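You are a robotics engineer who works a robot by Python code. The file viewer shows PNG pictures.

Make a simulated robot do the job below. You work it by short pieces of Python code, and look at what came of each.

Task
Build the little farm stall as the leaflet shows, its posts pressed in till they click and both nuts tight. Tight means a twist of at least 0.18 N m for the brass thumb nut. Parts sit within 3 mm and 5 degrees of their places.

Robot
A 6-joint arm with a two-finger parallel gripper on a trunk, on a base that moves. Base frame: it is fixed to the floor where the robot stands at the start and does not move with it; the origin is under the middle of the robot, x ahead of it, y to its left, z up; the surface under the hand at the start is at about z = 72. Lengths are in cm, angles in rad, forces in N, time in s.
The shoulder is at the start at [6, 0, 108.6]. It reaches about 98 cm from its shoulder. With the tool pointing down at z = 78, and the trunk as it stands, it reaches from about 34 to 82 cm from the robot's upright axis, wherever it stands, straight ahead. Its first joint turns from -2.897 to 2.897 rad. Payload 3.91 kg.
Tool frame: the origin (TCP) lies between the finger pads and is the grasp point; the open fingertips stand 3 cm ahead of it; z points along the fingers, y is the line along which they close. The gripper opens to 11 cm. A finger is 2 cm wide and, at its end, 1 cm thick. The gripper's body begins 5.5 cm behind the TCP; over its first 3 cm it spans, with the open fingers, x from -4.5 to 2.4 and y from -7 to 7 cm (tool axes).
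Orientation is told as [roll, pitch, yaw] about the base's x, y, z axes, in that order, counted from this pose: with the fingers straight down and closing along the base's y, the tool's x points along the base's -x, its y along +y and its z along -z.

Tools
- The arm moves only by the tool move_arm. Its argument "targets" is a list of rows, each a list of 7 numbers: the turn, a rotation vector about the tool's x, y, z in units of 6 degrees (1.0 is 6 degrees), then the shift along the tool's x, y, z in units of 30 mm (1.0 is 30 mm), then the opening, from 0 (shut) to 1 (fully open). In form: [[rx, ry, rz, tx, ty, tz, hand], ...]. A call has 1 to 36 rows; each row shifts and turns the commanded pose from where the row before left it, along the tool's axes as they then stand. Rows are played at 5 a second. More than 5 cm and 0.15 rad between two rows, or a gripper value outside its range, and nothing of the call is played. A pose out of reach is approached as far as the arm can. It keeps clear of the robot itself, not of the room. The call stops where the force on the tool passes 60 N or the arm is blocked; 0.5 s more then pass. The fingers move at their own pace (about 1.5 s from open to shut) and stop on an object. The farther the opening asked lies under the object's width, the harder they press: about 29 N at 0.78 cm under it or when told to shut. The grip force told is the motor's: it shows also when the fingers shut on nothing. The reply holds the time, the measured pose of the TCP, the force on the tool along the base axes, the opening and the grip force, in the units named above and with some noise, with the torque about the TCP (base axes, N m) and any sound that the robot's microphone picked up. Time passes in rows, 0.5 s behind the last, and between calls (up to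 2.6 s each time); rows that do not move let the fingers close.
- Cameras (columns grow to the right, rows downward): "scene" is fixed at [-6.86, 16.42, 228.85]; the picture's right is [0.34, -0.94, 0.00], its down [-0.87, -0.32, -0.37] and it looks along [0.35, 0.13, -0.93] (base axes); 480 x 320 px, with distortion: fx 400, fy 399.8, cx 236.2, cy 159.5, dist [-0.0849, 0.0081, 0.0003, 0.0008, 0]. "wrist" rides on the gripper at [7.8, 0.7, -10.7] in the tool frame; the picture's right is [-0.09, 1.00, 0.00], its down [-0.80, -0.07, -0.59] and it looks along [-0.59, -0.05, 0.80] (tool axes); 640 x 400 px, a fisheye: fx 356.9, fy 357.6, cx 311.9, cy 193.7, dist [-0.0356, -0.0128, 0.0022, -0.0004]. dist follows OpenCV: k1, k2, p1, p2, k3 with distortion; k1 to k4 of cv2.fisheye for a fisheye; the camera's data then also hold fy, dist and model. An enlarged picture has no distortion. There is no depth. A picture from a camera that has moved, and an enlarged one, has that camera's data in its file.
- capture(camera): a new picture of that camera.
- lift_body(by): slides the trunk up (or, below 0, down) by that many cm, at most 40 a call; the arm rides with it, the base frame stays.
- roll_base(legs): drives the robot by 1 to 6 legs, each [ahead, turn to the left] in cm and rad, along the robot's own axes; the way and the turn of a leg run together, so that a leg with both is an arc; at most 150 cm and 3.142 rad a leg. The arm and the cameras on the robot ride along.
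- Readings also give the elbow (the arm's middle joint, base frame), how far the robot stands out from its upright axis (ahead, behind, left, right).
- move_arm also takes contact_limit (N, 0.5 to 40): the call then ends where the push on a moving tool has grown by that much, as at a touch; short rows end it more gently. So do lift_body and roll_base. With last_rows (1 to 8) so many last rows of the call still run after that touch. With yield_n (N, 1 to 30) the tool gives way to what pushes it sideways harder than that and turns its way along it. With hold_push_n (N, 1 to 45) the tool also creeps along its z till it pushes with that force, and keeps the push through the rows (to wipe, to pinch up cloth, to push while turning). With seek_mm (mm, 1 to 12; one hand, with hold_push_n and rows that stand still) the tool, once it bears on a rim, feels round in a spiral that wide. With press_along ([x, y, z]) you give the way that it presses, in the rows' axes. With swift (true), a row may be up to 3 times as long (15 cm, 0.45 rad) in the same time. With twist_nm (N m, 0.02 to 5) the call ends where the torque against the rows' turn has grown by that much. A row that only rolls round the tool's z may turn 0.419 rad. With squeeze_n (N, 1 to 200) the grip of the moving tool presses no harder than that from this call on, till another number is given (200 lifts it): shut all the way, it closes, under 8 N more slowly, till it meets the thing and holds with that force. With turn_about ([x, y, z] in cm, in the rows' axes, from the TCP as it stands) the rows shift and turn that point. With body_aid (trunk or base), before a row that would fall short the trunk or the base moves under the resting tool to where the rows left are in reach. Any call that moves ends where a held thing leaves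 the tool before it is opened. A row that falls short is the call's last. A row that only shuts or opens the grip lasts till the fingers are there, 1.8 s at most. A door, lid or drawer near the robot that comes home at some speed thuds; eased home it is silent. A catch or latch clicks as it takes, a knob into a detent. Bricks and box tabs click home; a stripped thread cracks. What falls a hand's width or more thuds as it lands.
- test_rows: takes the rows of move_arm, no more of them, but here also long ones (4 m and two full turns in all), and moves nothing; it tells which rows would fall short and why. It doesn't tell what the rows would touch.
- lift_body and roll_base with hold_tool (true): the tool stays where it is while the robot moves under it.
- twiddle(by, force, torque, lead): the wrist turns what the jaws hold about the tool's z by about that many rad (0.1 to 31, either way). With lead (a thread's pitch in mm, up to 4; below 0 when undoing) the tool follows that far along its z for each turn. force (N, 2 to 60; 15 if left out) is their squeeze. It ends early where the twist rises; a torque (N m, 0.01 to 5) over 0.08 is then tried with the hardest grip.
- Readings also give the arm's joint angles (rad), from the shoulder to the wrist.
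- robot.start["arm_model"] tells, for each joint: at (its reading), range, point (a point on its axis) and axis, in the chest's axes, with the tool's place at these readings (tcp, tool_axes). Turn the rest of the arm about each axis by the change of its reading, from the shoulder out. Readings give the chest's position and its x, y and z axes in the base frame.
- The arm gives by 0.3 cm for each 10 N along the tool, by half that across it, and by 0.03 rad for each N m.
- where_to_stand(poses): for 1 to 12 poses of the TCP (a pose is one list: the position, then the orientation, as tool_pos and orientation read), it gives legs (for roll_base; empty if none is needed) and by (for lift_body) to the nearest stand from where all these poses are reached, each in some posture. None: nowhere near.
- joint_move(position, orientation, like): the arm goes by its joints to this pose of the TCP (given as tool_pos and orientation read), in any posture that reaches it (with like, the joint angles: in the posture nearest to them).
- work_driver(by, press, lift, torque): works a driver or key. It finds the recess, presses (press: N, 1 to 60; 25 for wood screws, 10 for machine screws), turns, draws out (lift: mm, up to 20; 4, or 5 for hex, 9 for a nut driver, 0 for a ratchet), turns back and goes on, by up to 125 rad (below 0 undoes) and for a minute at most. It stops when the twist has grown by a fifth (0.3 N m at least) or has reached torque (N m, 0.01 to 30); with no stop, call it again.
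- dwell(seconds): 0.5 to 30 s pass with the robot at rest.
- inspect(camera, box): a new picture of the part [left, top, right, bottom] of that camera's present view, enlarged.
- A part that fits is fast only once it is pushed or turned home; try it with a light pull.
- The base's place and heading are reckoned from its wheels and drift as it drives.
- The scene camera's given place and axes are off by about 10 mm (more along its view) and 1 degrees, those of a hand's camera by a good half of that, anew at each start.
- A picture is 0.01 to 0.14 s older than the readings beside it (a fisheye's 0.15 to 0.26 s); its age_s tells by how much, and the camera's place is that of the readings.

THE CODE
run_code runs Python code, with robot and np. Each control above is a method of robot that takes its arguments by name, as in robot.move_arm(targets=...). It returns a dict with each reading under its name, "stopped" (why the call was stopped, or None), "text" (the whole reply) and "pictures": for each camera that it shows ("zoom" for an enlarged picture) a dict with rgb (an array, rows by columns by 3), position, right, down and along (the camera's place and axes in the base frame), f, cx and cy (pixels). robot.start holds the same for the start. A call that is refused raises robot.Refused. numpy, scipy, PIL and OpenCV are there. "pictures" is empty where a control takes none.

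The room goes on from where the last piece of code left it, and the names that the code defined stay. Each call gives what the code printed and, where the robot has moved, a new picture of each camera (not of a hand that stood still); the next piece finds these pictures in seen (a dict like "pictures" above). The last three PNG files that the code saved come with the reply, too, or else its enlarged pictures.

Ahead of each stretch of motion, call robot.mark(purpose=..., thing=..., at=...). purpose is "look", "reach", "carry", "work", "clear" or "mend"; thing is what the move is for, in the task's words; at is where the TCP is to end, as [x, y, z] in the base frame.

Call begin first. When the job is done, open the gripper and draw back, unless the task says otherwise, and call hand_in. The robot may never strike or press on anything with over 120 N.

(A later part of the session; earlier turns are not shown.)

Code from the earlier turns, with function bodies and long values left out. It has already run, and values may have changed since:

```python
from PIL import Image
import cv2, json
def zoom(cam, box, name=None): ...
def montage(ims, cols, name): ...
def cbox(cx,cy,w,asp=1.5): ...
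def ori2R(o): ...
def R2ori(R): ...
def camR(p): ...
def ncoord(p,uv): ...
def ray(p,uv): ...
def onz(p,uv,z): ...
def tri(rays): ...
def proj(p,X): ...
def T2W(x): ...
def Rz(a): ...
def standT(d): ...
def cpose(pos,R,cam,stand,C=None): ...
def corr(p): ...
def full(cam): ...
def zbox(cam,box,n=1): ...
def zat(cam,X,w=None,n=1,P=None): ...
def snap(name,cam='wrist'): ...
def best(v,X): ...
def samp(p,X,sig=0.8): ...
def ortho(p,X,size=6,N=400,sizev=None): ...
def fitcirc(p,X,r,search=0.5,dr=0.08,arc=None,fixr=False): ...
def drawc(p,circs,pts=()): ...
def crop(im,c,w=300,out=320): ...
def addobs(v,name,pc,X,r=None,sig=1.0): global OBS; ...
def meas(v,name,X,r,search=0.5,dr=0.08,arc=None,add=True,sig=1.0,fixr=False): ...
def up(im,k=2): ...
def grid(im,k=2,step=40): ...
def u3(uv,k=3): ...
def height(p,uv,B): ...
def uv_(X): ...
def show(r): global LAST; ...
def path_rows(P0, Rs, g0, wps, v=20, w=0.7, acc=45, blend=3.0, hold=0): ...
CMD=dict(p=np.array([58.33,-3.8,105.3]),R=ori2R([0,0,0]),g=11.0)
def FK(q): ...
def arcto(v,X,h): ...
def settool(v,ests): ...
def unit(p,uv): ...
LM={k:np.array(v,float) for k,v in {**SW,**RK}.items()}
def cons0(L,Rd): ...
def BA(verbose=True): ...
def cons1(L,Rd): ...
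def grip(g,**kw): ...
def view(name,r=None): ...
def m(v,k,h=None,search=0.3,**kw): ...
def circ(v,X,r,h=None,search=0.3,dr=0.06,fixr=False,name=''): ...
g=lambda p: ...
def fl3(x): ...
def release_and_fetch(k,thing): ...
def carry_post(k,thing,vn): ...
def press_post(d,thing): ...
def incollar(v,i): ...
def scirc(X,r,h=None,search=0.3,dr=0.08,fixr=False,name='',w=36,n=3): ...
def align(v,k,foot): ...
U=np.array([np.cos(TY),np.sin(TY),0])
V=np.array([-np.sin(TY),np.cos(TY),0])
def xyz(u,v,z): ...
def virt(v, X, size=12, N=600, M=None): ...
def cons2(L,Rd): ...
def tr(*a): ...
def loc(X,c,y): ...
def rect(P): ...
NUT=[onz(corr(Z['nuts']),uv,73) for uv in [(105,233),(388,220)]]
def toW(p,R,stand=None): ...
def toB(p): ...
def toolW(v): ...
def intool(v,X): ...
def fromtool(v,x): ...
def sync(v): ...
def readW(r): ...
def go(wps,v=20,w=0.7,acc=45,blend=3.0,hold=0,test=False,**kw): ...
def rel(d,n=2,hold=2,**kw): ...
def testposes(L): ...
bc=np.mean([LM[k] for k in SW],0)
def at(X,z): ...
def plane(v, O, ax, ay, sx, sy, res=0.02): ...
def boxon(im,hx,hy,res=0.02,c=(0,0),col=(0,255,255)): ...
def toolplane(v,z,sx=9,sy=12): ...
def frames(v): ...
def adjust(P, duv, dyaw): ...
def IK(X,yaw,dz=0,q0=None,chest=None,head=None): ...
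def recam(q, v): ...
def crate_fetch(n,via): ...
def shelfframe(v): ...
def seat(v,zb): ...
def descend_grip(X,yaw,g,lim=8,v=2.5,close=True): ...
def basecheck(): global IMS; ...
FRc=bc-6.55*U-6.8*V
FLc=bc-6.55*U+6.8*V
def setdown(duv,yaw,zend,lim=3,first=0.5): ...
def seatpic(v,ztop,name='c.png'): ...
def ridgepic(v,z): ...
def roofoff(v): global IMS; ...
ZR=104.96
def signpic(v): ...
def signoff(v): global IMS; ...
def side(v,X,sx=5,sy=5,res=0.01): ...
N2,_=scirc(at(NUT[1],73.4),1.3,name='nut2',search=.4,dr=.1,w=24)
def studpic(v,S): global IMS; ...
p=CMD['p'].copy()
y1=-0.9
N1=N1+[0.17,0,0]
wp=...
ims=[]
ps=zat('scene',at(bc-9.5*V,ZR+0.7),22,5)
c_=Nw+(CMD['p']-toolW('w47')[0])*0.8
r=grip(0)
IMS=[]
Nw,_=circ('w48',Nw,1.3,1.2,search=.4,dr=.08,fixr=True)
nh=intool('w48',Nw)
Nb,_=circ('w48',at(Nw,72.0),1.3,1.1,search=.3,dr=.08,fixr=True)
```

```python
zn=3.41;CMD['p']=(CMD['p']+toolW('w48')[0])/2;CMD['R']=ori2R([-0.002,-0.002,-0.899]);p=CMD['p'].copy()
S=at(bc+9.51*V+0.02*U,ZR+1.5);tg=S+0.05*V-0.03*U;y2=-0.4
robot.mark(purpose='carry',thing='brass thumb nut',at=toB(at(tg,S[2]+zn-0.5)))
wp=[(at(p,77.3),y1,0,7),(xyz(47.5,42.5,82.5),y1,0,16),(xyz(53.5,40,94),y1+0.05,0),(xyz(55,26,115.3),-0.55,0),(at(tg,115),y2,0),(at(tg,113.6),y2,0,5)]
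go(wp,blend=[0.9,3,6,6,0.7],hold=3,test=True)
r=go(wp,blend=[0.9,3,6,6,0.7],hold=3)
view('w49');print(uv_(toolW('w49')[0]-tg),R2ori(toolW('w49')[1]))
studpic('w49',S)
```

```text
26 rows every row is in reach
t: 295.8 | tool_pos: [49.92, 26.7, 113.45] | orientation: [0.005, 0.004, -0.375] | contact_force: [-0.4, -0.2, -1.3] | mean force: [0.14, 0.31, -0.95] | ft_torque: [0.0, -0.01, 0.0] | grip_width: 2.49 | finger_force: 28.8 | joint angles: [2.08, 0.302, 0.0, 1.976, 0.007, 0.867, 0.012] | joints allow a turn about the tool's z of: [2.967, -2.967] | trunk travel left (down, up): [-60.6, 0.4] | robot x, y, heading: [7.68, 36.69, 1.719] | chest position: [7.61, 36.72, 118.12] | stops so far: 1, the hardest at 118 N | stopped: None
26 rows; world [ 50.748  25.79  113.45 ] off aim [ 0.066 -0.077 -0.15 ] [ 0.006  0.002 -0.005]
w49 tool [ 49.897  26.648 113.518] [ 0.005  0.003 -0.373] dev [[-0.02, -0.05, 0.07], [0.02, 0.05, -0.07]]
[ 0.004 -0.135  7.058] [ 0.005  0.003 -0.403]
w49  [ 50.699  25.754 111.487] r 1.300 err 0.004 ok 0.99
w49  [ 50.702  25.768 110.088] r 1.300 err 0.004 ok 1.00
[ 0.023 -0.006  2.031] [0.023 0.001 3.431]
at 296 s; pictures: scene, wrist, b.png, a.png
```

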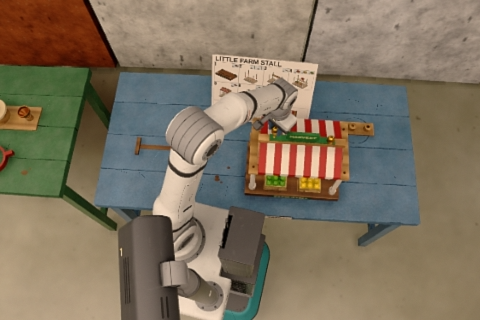

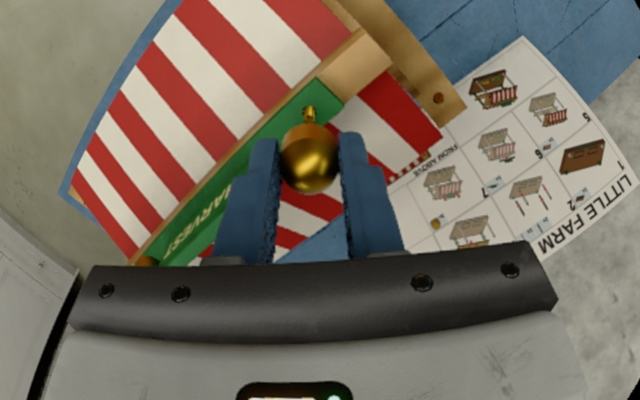

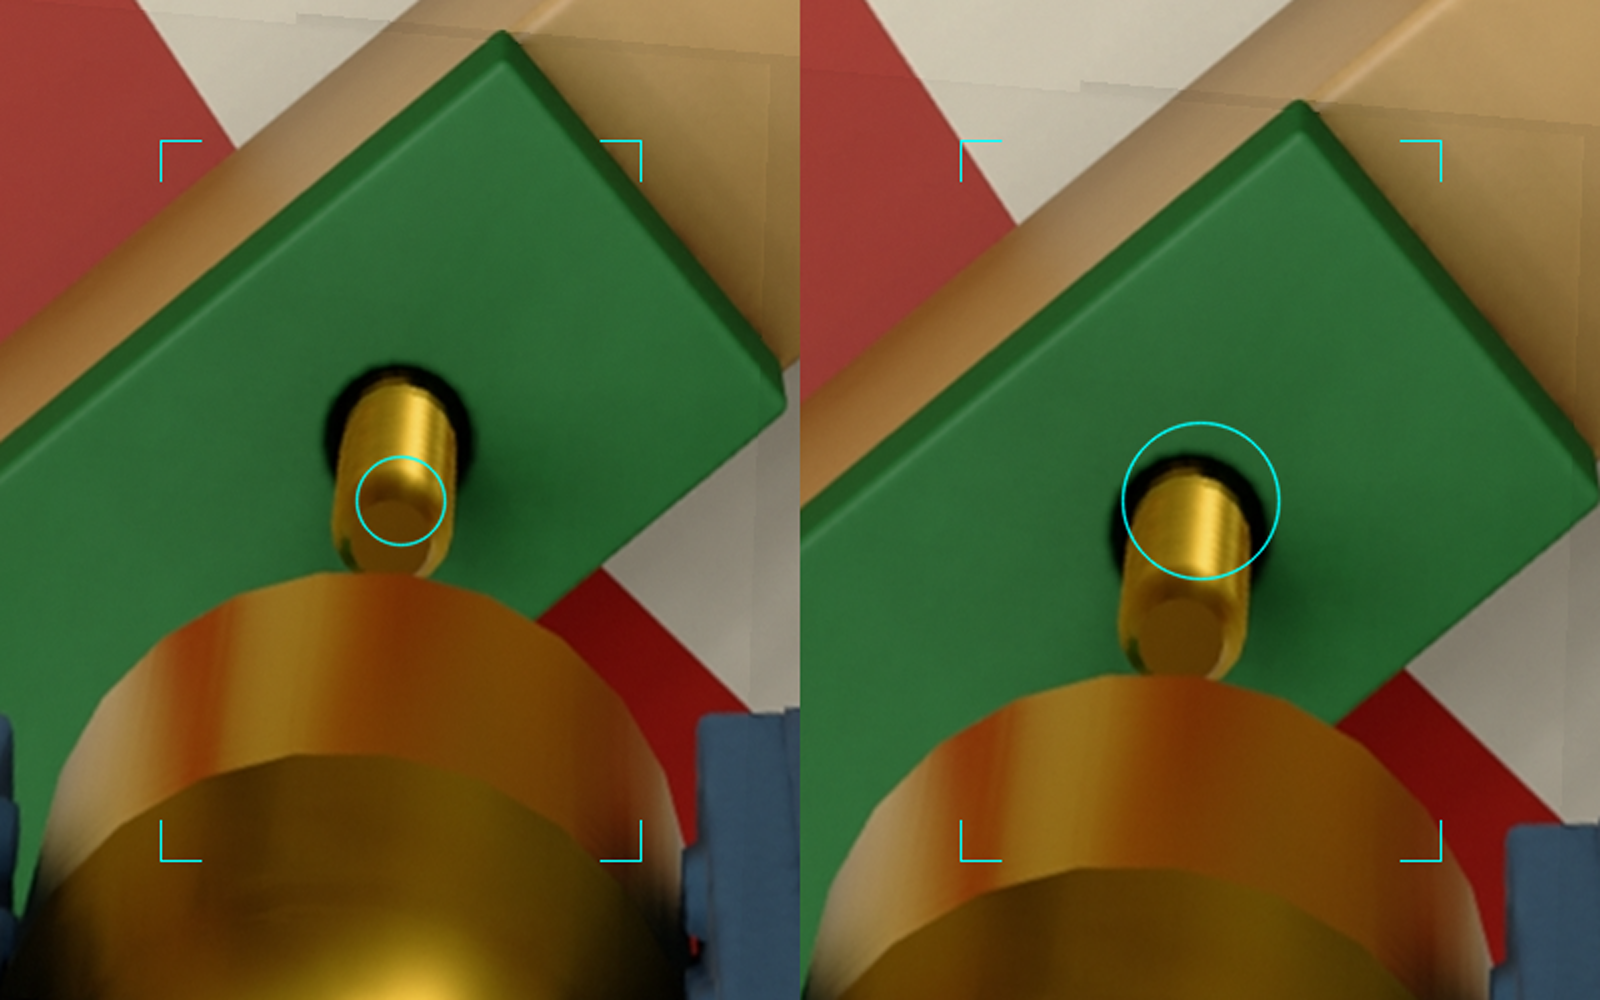

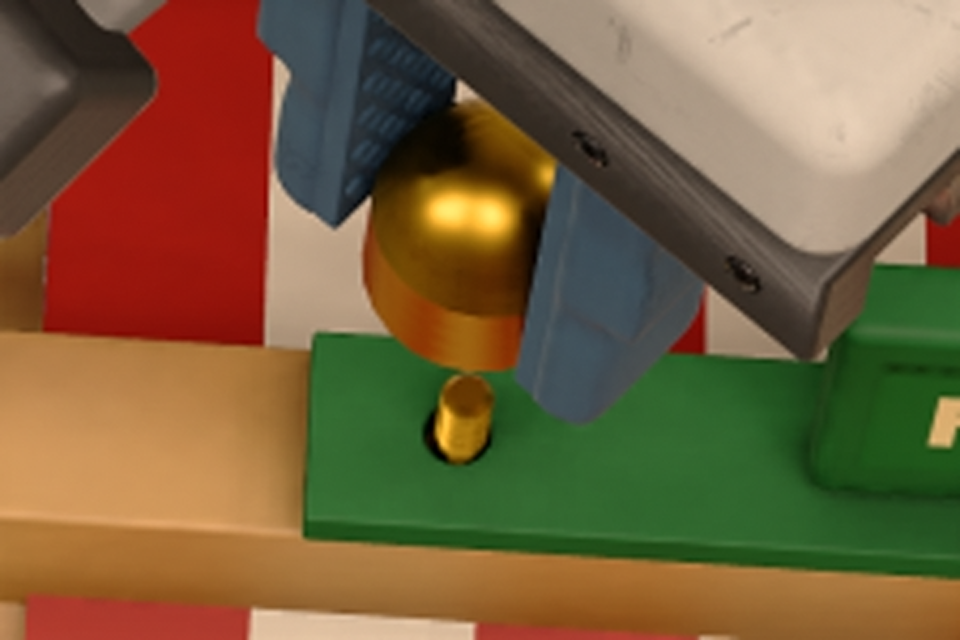

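```python
IMS=[]
for dz in (0,0.1,0.2):
    X=fromtool('w49',nh)-[0,0,dz];a,_=scirc(X,1.3,1.0,search=.4,dr=.1,fixr=True,w=24)
    w_=fromtool('w49',[-0.205+0.45*dz,-0.035,7.06-dz])-fromtool('w49',[0.023,0,3.43])
    print(dz,'scene shift',uv_(S-a)[:2],'wrist shift',uv_(w_)[:2])
montage(IMS,3,'a.png')
```

```text
tmp  [ 50.599  25.91  111.487] r 1.300 err 0.005 ok 1.00
0 scene shift [ 0.097 -0.116] wrist shift [ 0.158 -0.152]
tmp  [ 50.649  25.92  111.387] r 1.300 err 0.005 ok 1.00
0.1 scene shift [ 0.045 -0.11 ] wrist shift [ 0.124 -0.124]
tmp  [ 50.698  25.934 111.287] r 1.300 err 0.005 ok 0.99
0.2 scene shift [-0.006 -0.11 ] wrist shift [ 0.089 -0.096]
at 296 s; pictures: a.png
```

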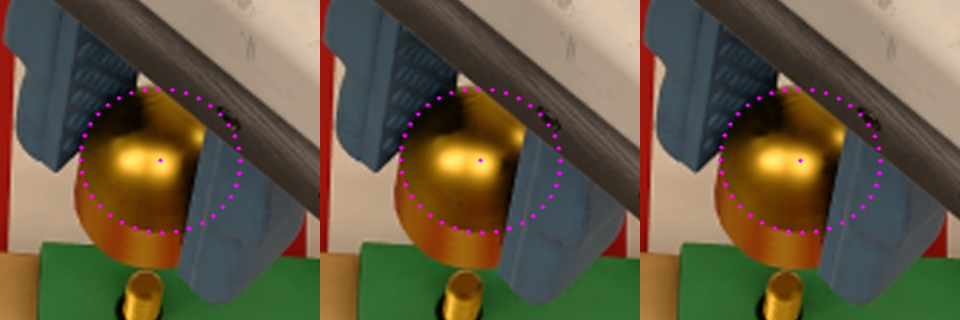

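```python
p=CMD['p'].copy();e=p+0.10*U-0.14*V;Rn=ori2R([-0.003,-0.002,y2])
r=go([(at(e,112.6),Rn,0,2.5),(at(e,110.4),Rn,0,2.5),(at(e,108.9),Rn,0,1.0)],v=2.5,blend=0.1,contact_limit=3)
view('w50');print(uv_(toolW('w50')[0]-tg),R2ori(toolW('w50')[1]),'nut bottom over stud top',toolW('w50')[0][2]-zn-S[2])
studpic('w50',S)
a,_=scirc(fromtool('w50',nh)-[0,0,0.1],1.3,1.0,search=.4,dr=.1,fixr=True,w=24);print(uv_(S-a))
```

```text
t: 298.6 | tool_pos: [50.08, 26.74, 109.85] | orientation: [-0.002, -0.001, -0.373] | contact_force: [-0.5, 0.0, -0.6] | ft_torque: [0.01, -0.02, 0.0] | grip_width: 2.49 | finger_force: 28.7 | joint angles: [2.079, 0.36, 0.0, 2.011, -0.002, 0.77, 0.019] | joints allow a turn about the tool's z of: [2.967, -2.967] | trunk travel left (down, up): [-60.6, 0.4] | robot x, y, heading: [7.68, 36.69, 1.719] | chest position: [7.64, 36.71, 118.12] | stops so far: 1, the hardest at 118 N | stopped in row 11: the force on the tool changed by as much as was asked; the commanded pose now lies on the row's line, as far along as the tool got | stopped: stopped in row 11: the force on the tool changed by as much as was asked; the commanded pose now lies on the row's line, as far along as the tool got
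14 rows; world [ 50.909  25.825 109.85 ] off aim [0.092 0.064 0.95 ] [ 0.001  0.001 -0.003]
w50 tool [ 50.009  26.685 109.787] [-0.002 -0.004 -0.373] dev [[-0.05, -0.26, -0.04], [0.07, 0.06, 0.06], [-0.02, 0.2, -0.02]]
[ 0.122 -0.135  3.327] [-0.002 -0.004 -0.403] nut bottom over stud top -0.08327145117890211
w50  [ 50.817  25.773 107.756] r 1.300 err 0.004 ok 1.00
w50  [ 50.822  25.772 106.356] r 1.300 err 0.004 ok 1.00
[ 0.027 -0.002  2.031] [0.027 0.002 3.431]
tmp  [ 50.763  25.757 107.656] r 1.300 err 0.008 ok 1.00
[-0.017  0.078 -1.196]
at 299 s; pictures: scene, wrist, b.png, a.png
```

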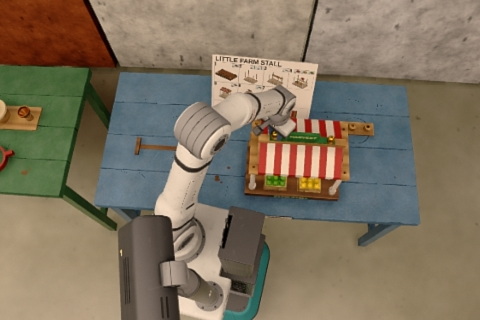

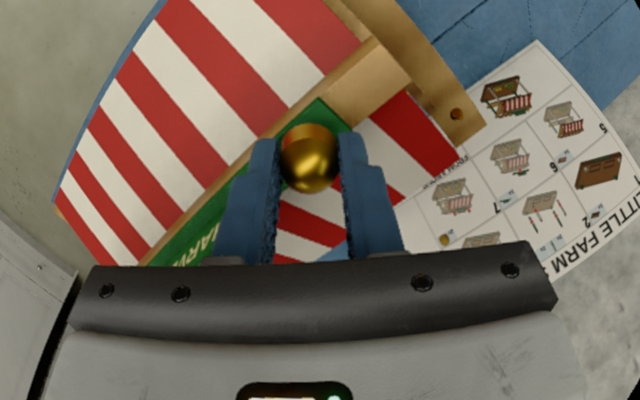

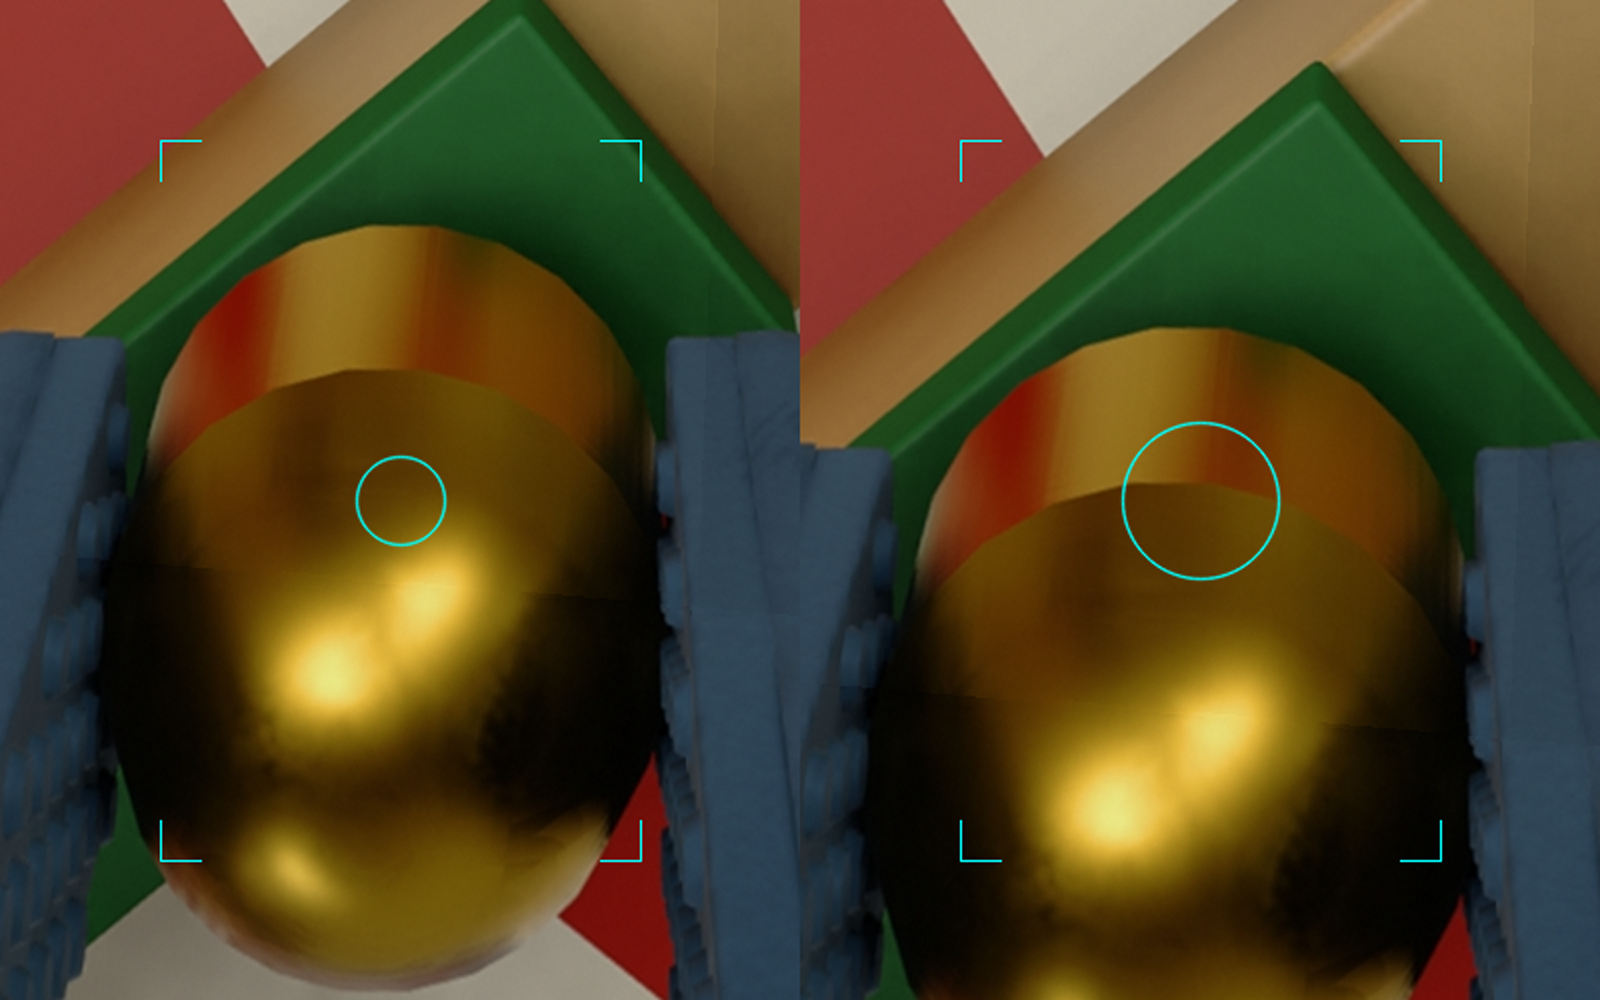

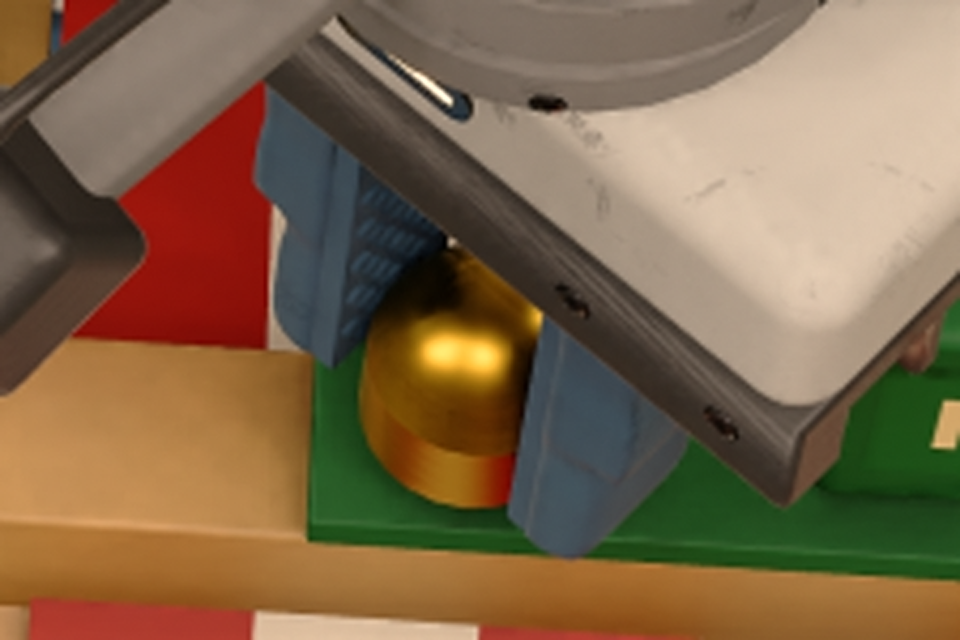

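```python
p=CMD['p'].copy();e=p-0.02*U+0.08*V
r=go([(at(e,p[2]+0.03),Rn,0,0.25),(at(e,108.9),Rn,0,0.8)],v=1.0,blend=0.02,contact_limit=5)
view('w51');print(uv_(toolW('w51')[0]-tg),R2ori(toolW('w51')[1]),'nut bottom over stud top',toolW('w51')[0][2]-zn-S[2])
studpic('w51',S)
a,_=scirc(fromtool('w51',nh)-[0,0,0.1],1.3,1.0,search=.4,dr=.1,fixr=True,w=24);print(uv_(S-a))
```

```text
t: 300.6 | tool_pos: [49.96, 26.65, 109.41] | orientation: [-0.002, -0.001, -0.373] | contact_force: [-0.7, 1.0, 0.6] | ft_torque: [-0.07, 0.0, -0.02] | grip_width: 2.49 | finger_force: 29.8 | joint angles: [2.079, 0.365, 0.0, 2.016, -0.003, 0.759, 0.021] | joints allow a turn about the tool's z of: [2.967, -2.967] | trunk travel left (down, up): [-60.6, 0.4] | robot x, y, heading: [7.68, 36.69, 1.719] | chest position: [7.61, 36.73, 118.12] | stops so far: 1, the hardest at 118 N | stopped in row 7: the force on the tool changed by as much as was asked; the commanded pose now lies on the row's line, as far along as the tool got | stopped: stopped in row 7: the force on the tool changed by as much as was asked; the commanded pose now lies on the row's line, as far along as the tool got
8 rows; world [ 50.786  25.738 109.41 ] off aim [-0.081 -0.157  0.51 ] [ 0.001  0.001 -0.003]
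w51 tool [ 49.937  26.71  109.411] [-0.003 -0.005 -0.372] dev [[-0.03, -0.12, 0.02], [0.02, -0.06, -0.0], [0.01, 0.18, -0.02]]
[ 0.061 -0.088  2.951] [-0.003 -0.005 -0.402] nut bottom over stud top -0.4591402519921388
w51  [ 50.747  25.8   107.38 ] r 1.300 err 0.004 ok 1.00
w51  [ 50.752  25.795 105.98 ] r 1.300 err 0.004 ok 1.00
[ 0.026 -0.     2.031] [0.026 0.001 3.431]
tmp  [ 50.689  25.805 107.28 ] r 1.300 err 0.007 ok 1.00
[ 0.04   0.011 -0.82 ]
at 301 s; pictures: scene, wrist, b.png, a.png
```

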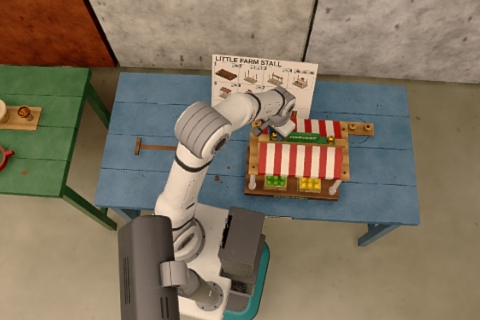

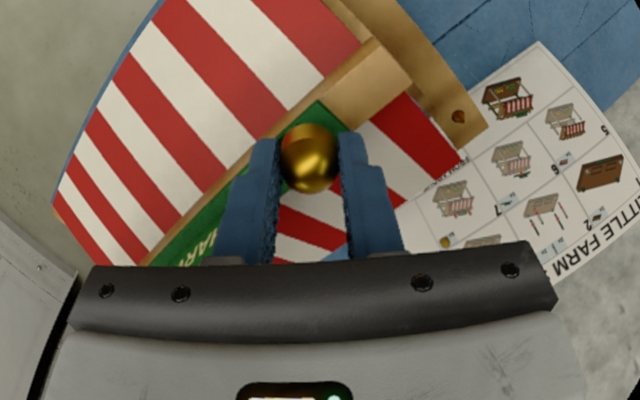

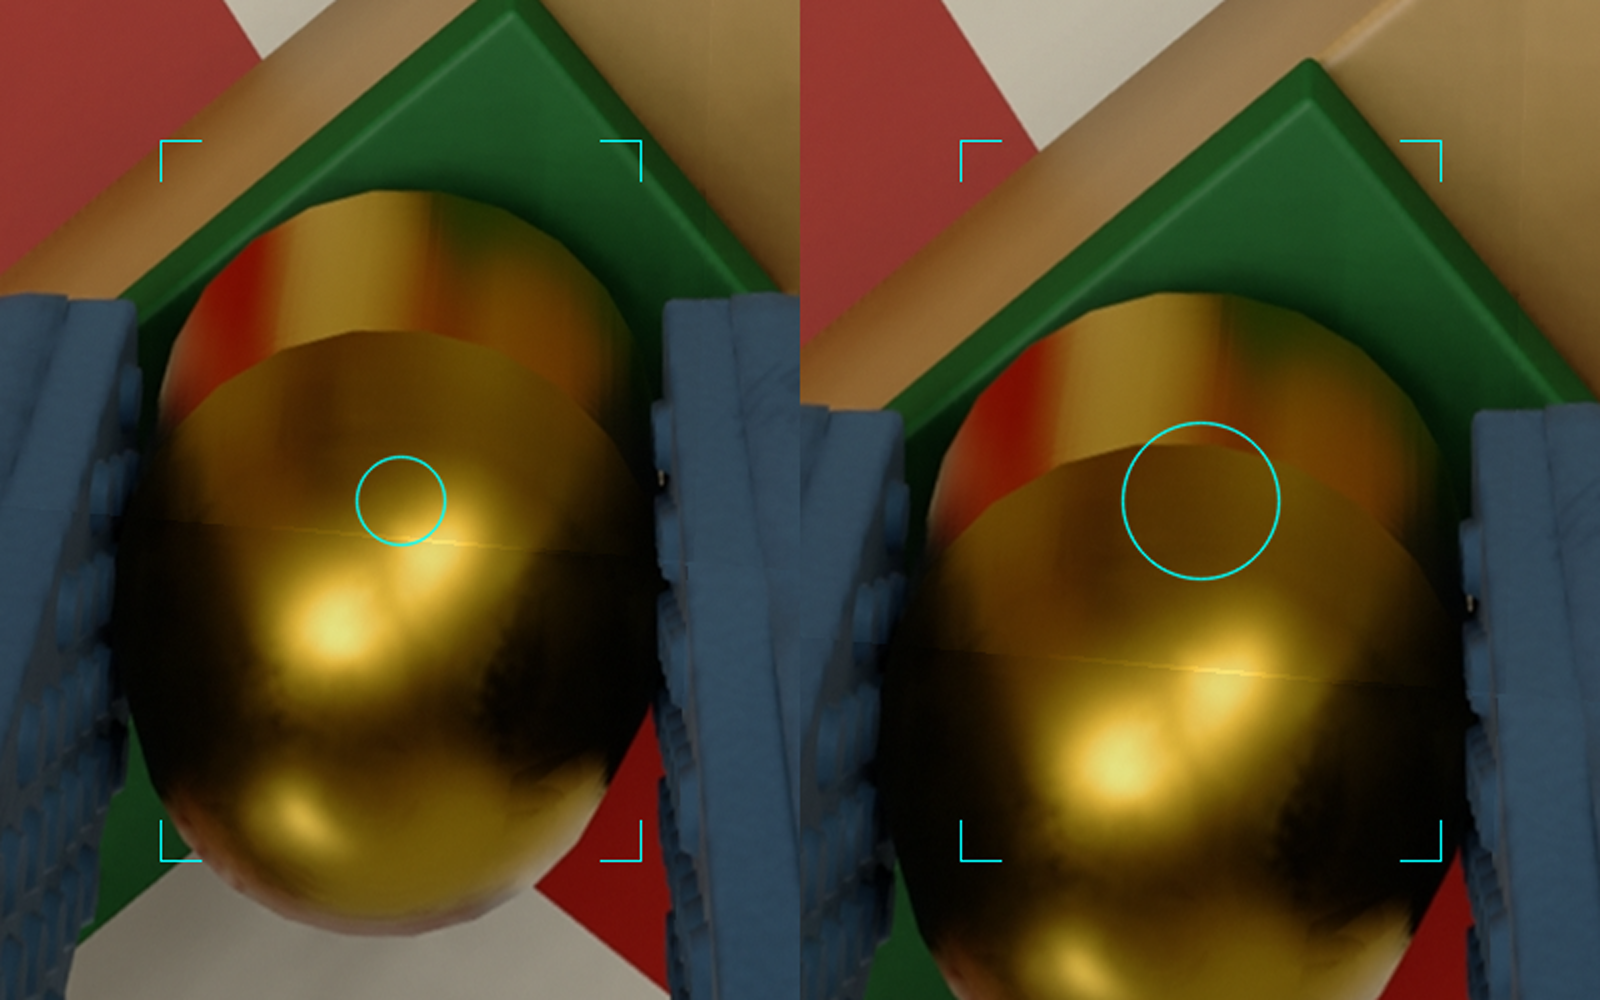

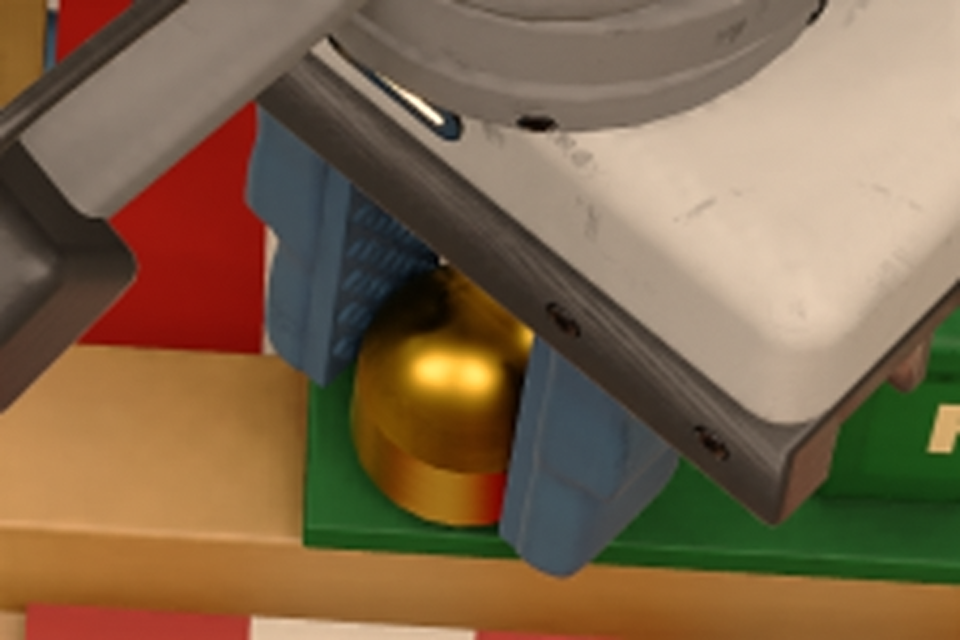

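```python
robot.mark(purpose='work',thing='brass thumb nut',at=toB(at(tg,108.9)))
r=robot.twiddle(by=31,force=15,torque=0.26,lead=1.0);LAST=r;print(r['text'])
view('w52');print(uv_(toolW('w52')[0]-tg),R2ori(toolW('w52')[1]))
studpic('w52',S)
```

```text
t: 368.7
tool_pos: [49.8, 26.5, 108.92]
orientation: [0.001, 0.008, 1.311]
contact_force: [-0.1, 0.1, 0.4]
mean force: [0.05, 0.31, -0.05]
ft_torque: [0.01, -0.04, 0.02]
grip_width: 3.93
finger_force: 0.1
joint angles: [2.079, 0.374, 0.0, 2.016, -0.01, 0.752, -1.658]
elbow: [23.43, 36.51, 154.01]
trunk travel left (down, up): [-60.6, 0.4]
robot x, y, heading: [7.68, 36.69, 1.719]
stands out: [26.0, 26.0, 26.9, 46.4]
chest position: [7.61, 36.72, 118.12]
chest axes: [[-0.1516, 0.9884, 0.0001], [-0.9884, -0.1516, 0.0], [0.0, -0.0001, 1.0]]
stops so far: 1, the hardest at 118 N
fingers rolled: 25.447
strokes: 12
stopped: the twist at the wrist rose to the torque asked for
w52 tool [ 49.8    26.498 108.983] [0.003 0.007 1.31 ] dev [[-0.0, -0.0, 0.06], [0.0, 0.0, -0.06]]
[-0.136 -0.247  2.523] [0.003 0.007 1.28 ]
w52  [ 50.622  25.65  106.952] r 1.300 err 0.004 ok 1.00
w52  [ 50.618  25.658 105.552] r 1.300 err 0.004 ok 1.00
[-0.07   0.011  2.03 ] [-0.087  0.013  3.43 ]
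at 369 s; pictures: scene, wrist, b.png, a.png
```

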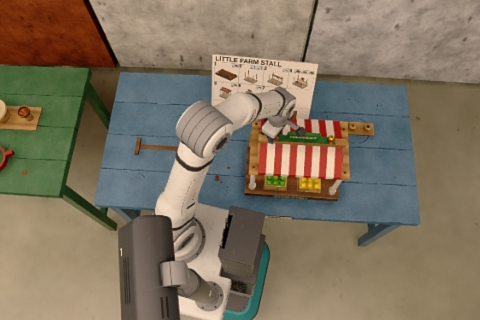

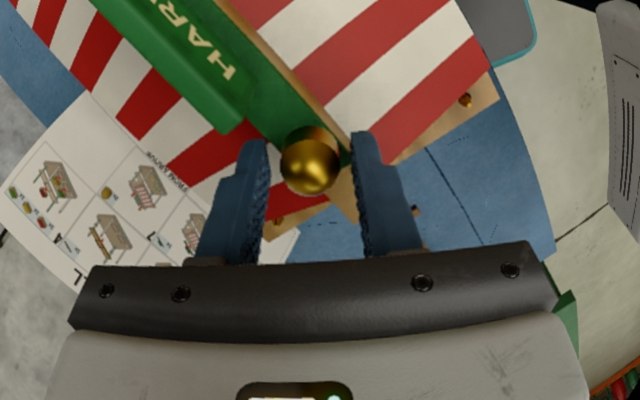

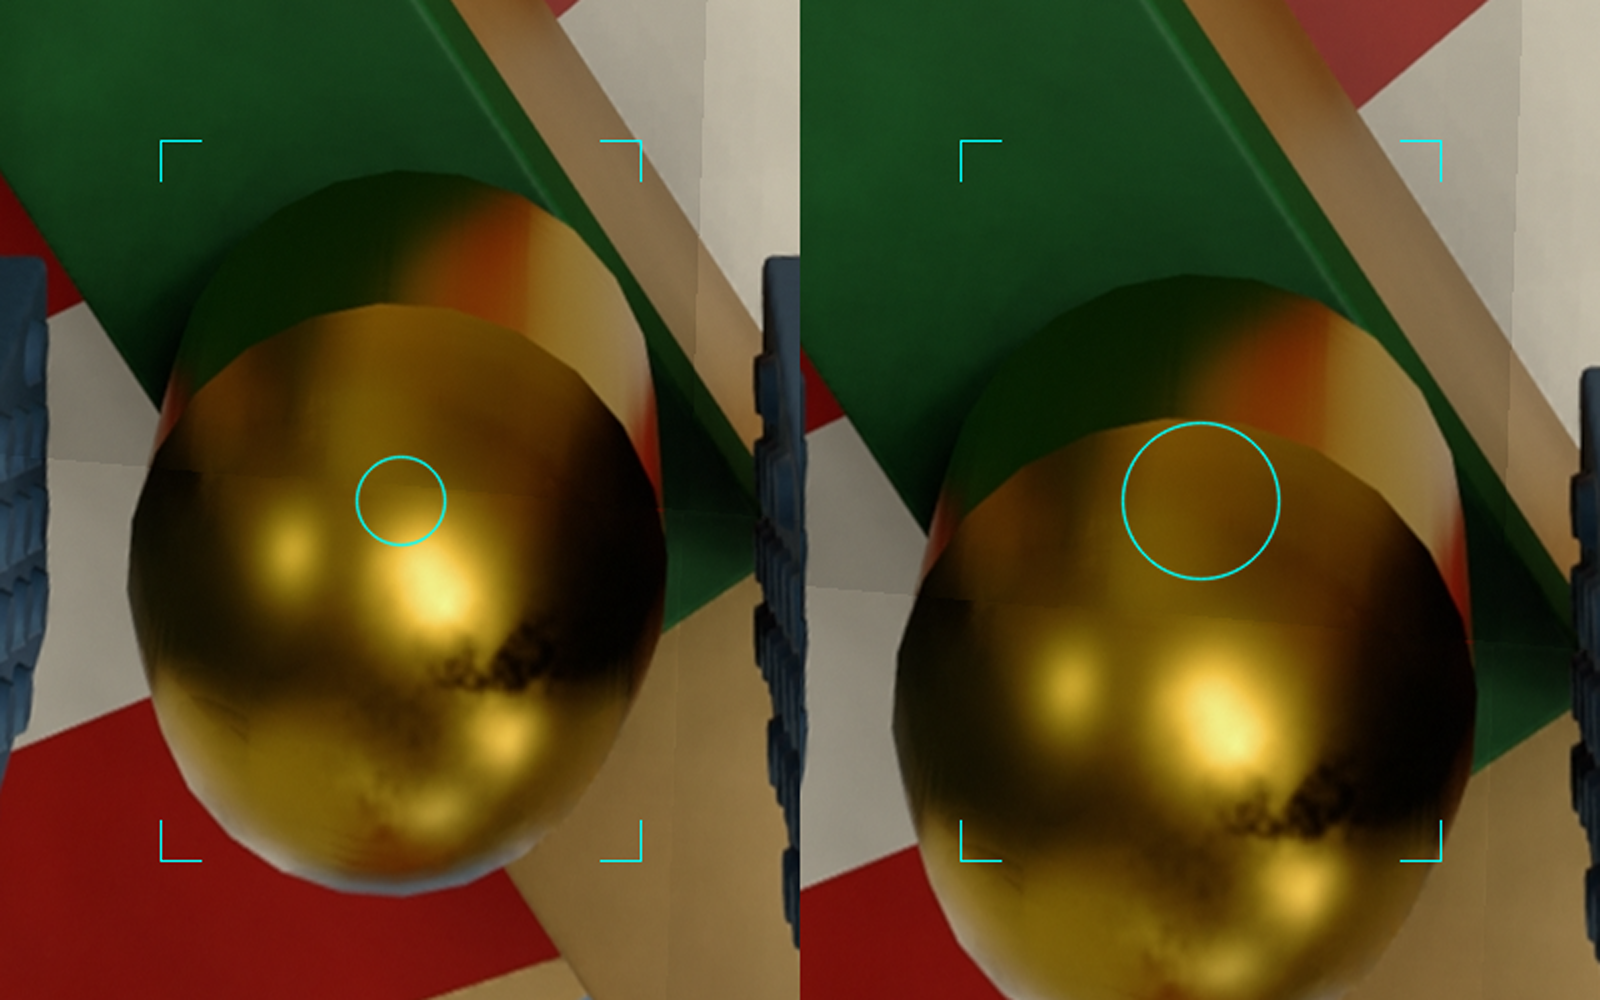

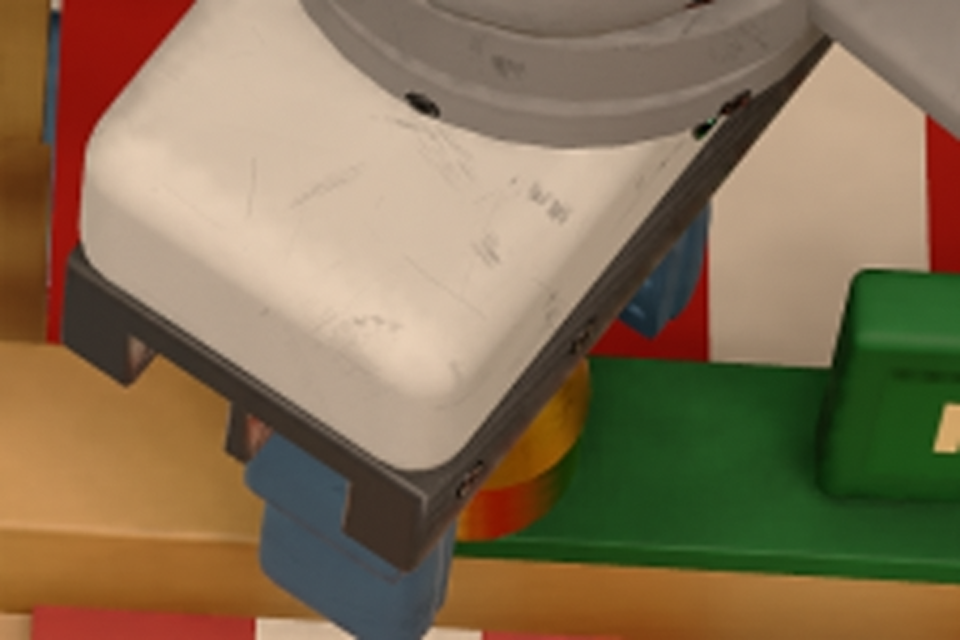

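```python
sync('w52');CMD['g']=3.95;p=CMD['p'].copy();e=xyz(55,36,118)
robot.mark(purpose='clear',thing='farm stall',at=toB(e))
r=go([(at(p,116.5),1.28,4.4,10),(e,1.28,11)],v=16,blend=2,hold=2)
basecheck();snap('s3','scene')
Image.fromarray(up(zat('scene',at(bc,95),140,3)['rgb'],2)).save('a.png')
ims=[]
for s in (1,-1):
    ps=zat('scene',at(bc+s*9.5*V,ZR+0.7),22,4)
    for z in (ZR+0.45,ZR+1.85):
        im=plane([ps],at(bc+s*9.5*V,z),-V,-U,4.4,3.6,0.01);cv2.circle(im,(220,180),130,(0,255,255),1,cv2.LINE_AA);ims.append(boxon(im,1.7,1.2,0.01))
for k in ('BL','BR','FL','FR'):
    ps=zat('scene',at(LM[k],98),22,4);im=plane([ps],at(LM[k],97.96),-V,-U,4.4,3.6,0.01);cv2.circle(im,(220,180),50,(0,255,255),1,cv2.LINE_AA);ims.append(im)
montage(ims,4,'b.png')
montage([plane(v,xyz(66,22,74),-V,-U,130,66,0.1) for v in ('s0','s3')]+[np.hstack([boxon(plane('s3',at(c,78.45),-V,-U,11,8),4.2,2.5) for c in (FLc,FRc)])],1,'c.png')
```

```text
t: 372.0 | tool_pos: [41.04, 51.13, 117.96] | orientation: [0.0, 0.001, 1.31] | contact_force: [1.3, -0.2, -0.2] | mean force: [-0.19, 0.25, -0.54] | ft_torque: [0.0, -0.02, 0.01] | grip_width: 10.8 | finger_force: 0.1 | joint angles: [1.484, 0.0, 0.0, 2.229, -0.002, 0.913, -1.072] | joints allow a turn about the tool's z of: [4.014, -1.92] | trunk travel left (down, up): [-60.6, 0.4] | robot x, y, heading: [7.68, 36.69, 1.719] | chest position: [7.6, 36.73, 118.12] | stops so far: 1, the hardest at 118 N | stopped: None
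16 rows; world [ 42.605  50.475 117.96 ] off aim [ 0.161  0.28  -0.04 ] [-0.001  0.    -0.   ]
tmp FL [40.702 29.616 77.762] r 1.401 err 0.008 ok 1.00
[-0.002  0.003  0.   ]
tmp FR [49.819 -1.053 77.761] r 1.401 err 0.005 ok 1.00
[-0.013  0.001  0.   ]
at 372 s; pictures: scene, wrist, a.png, b.png, c.png
```

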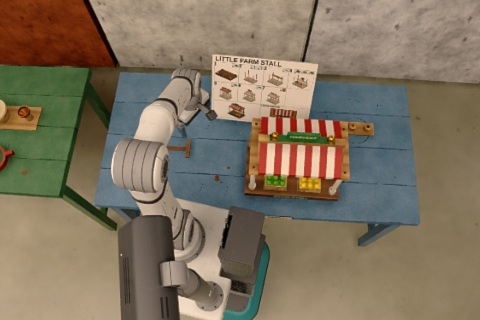

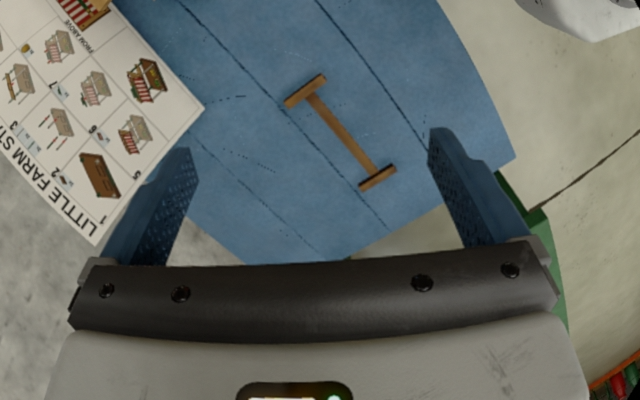

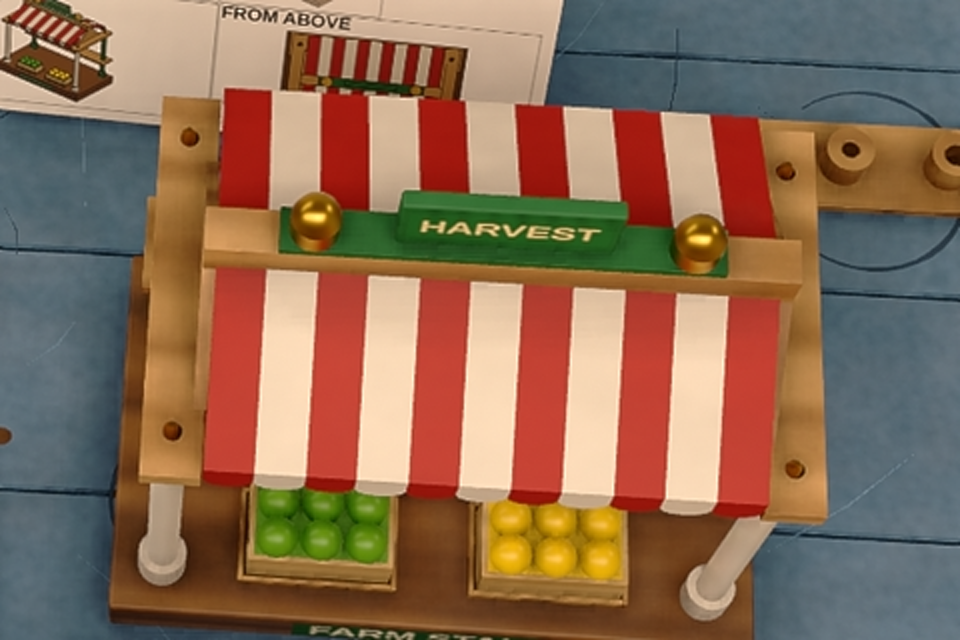

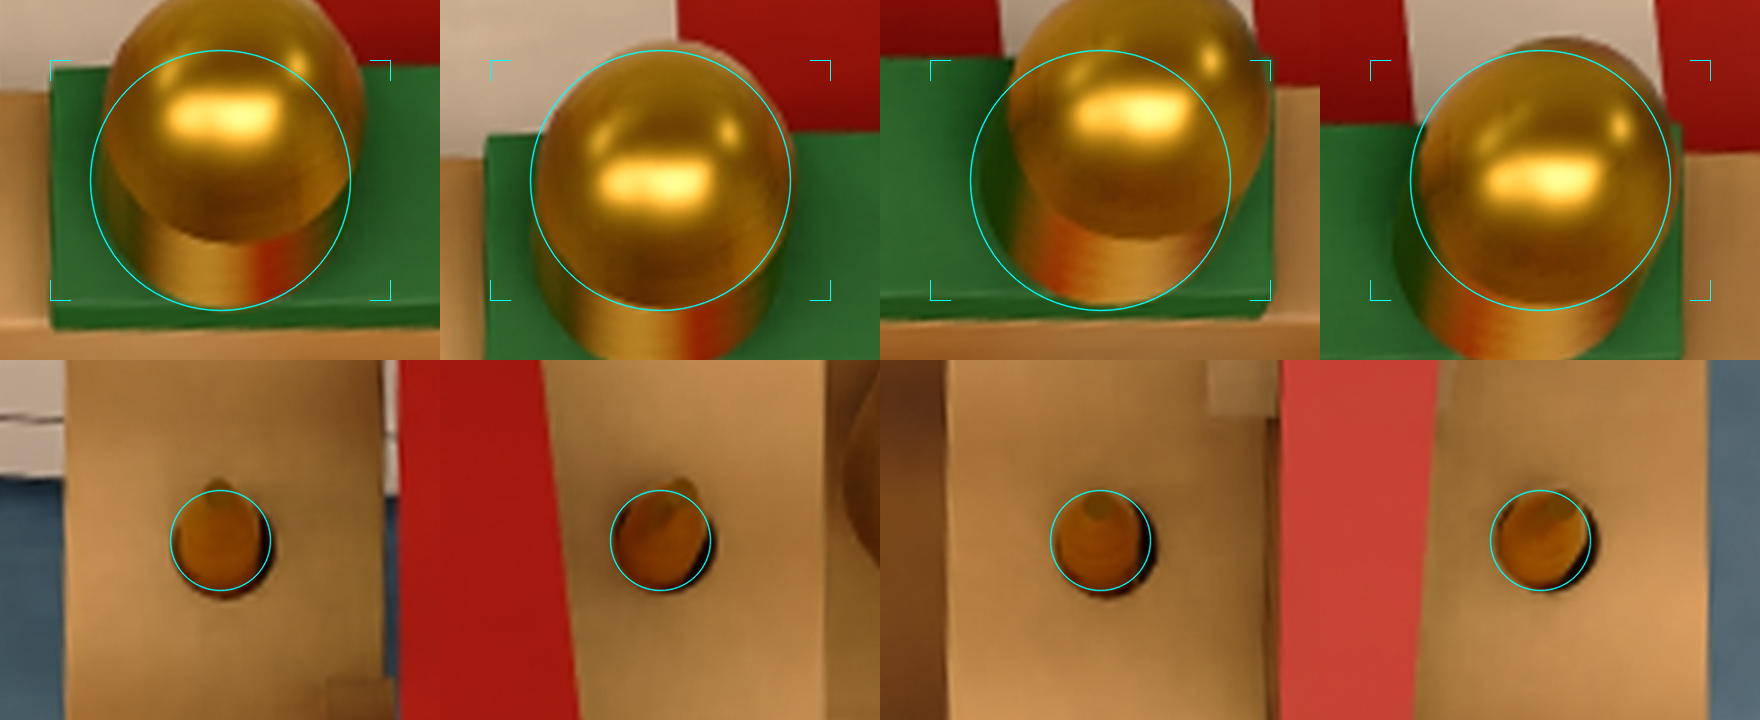

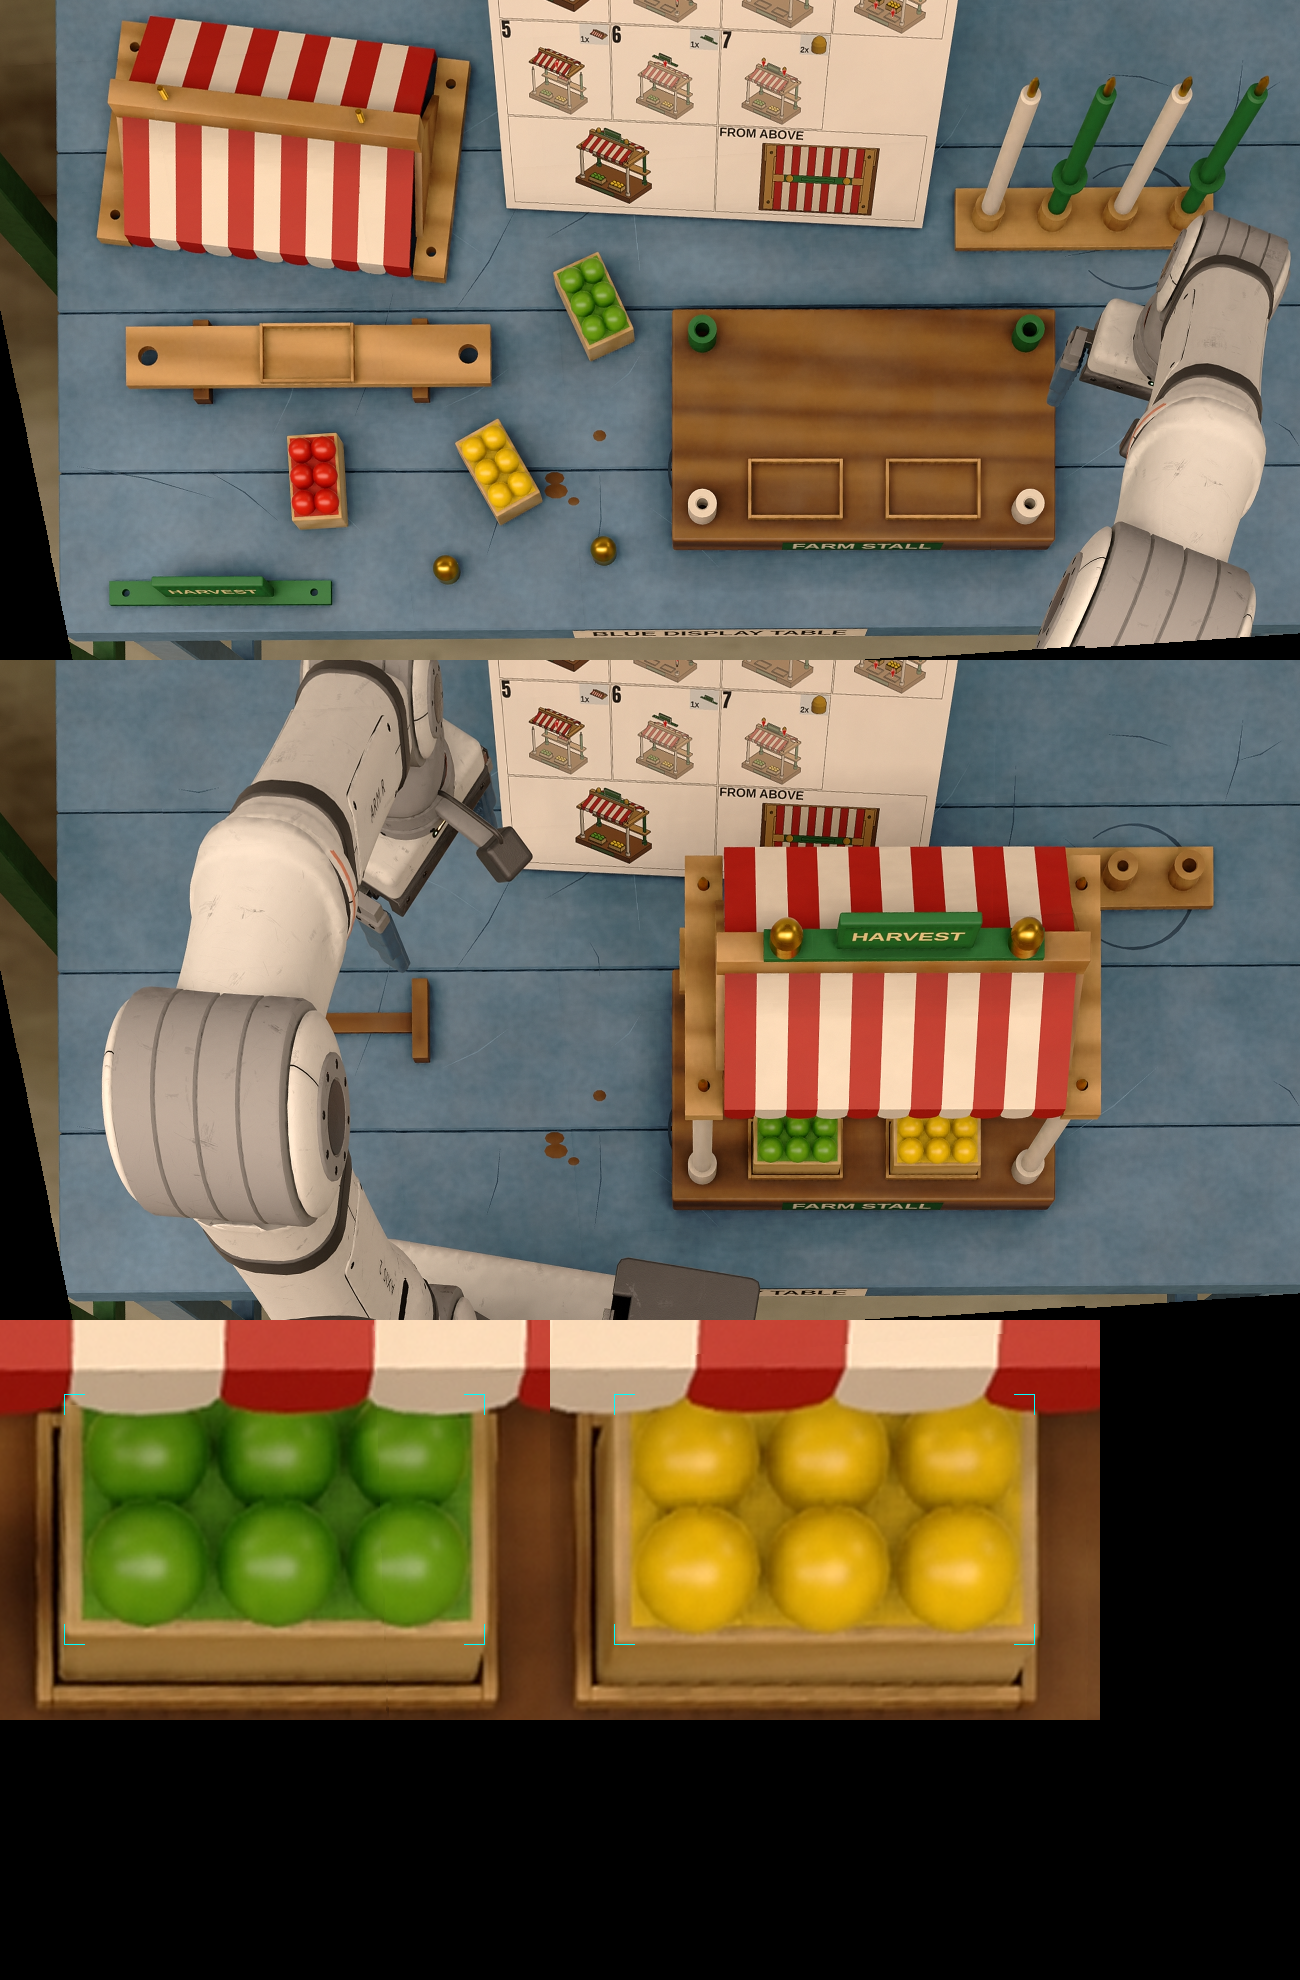

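Request:
hand_in()

```text
Handed in.
```

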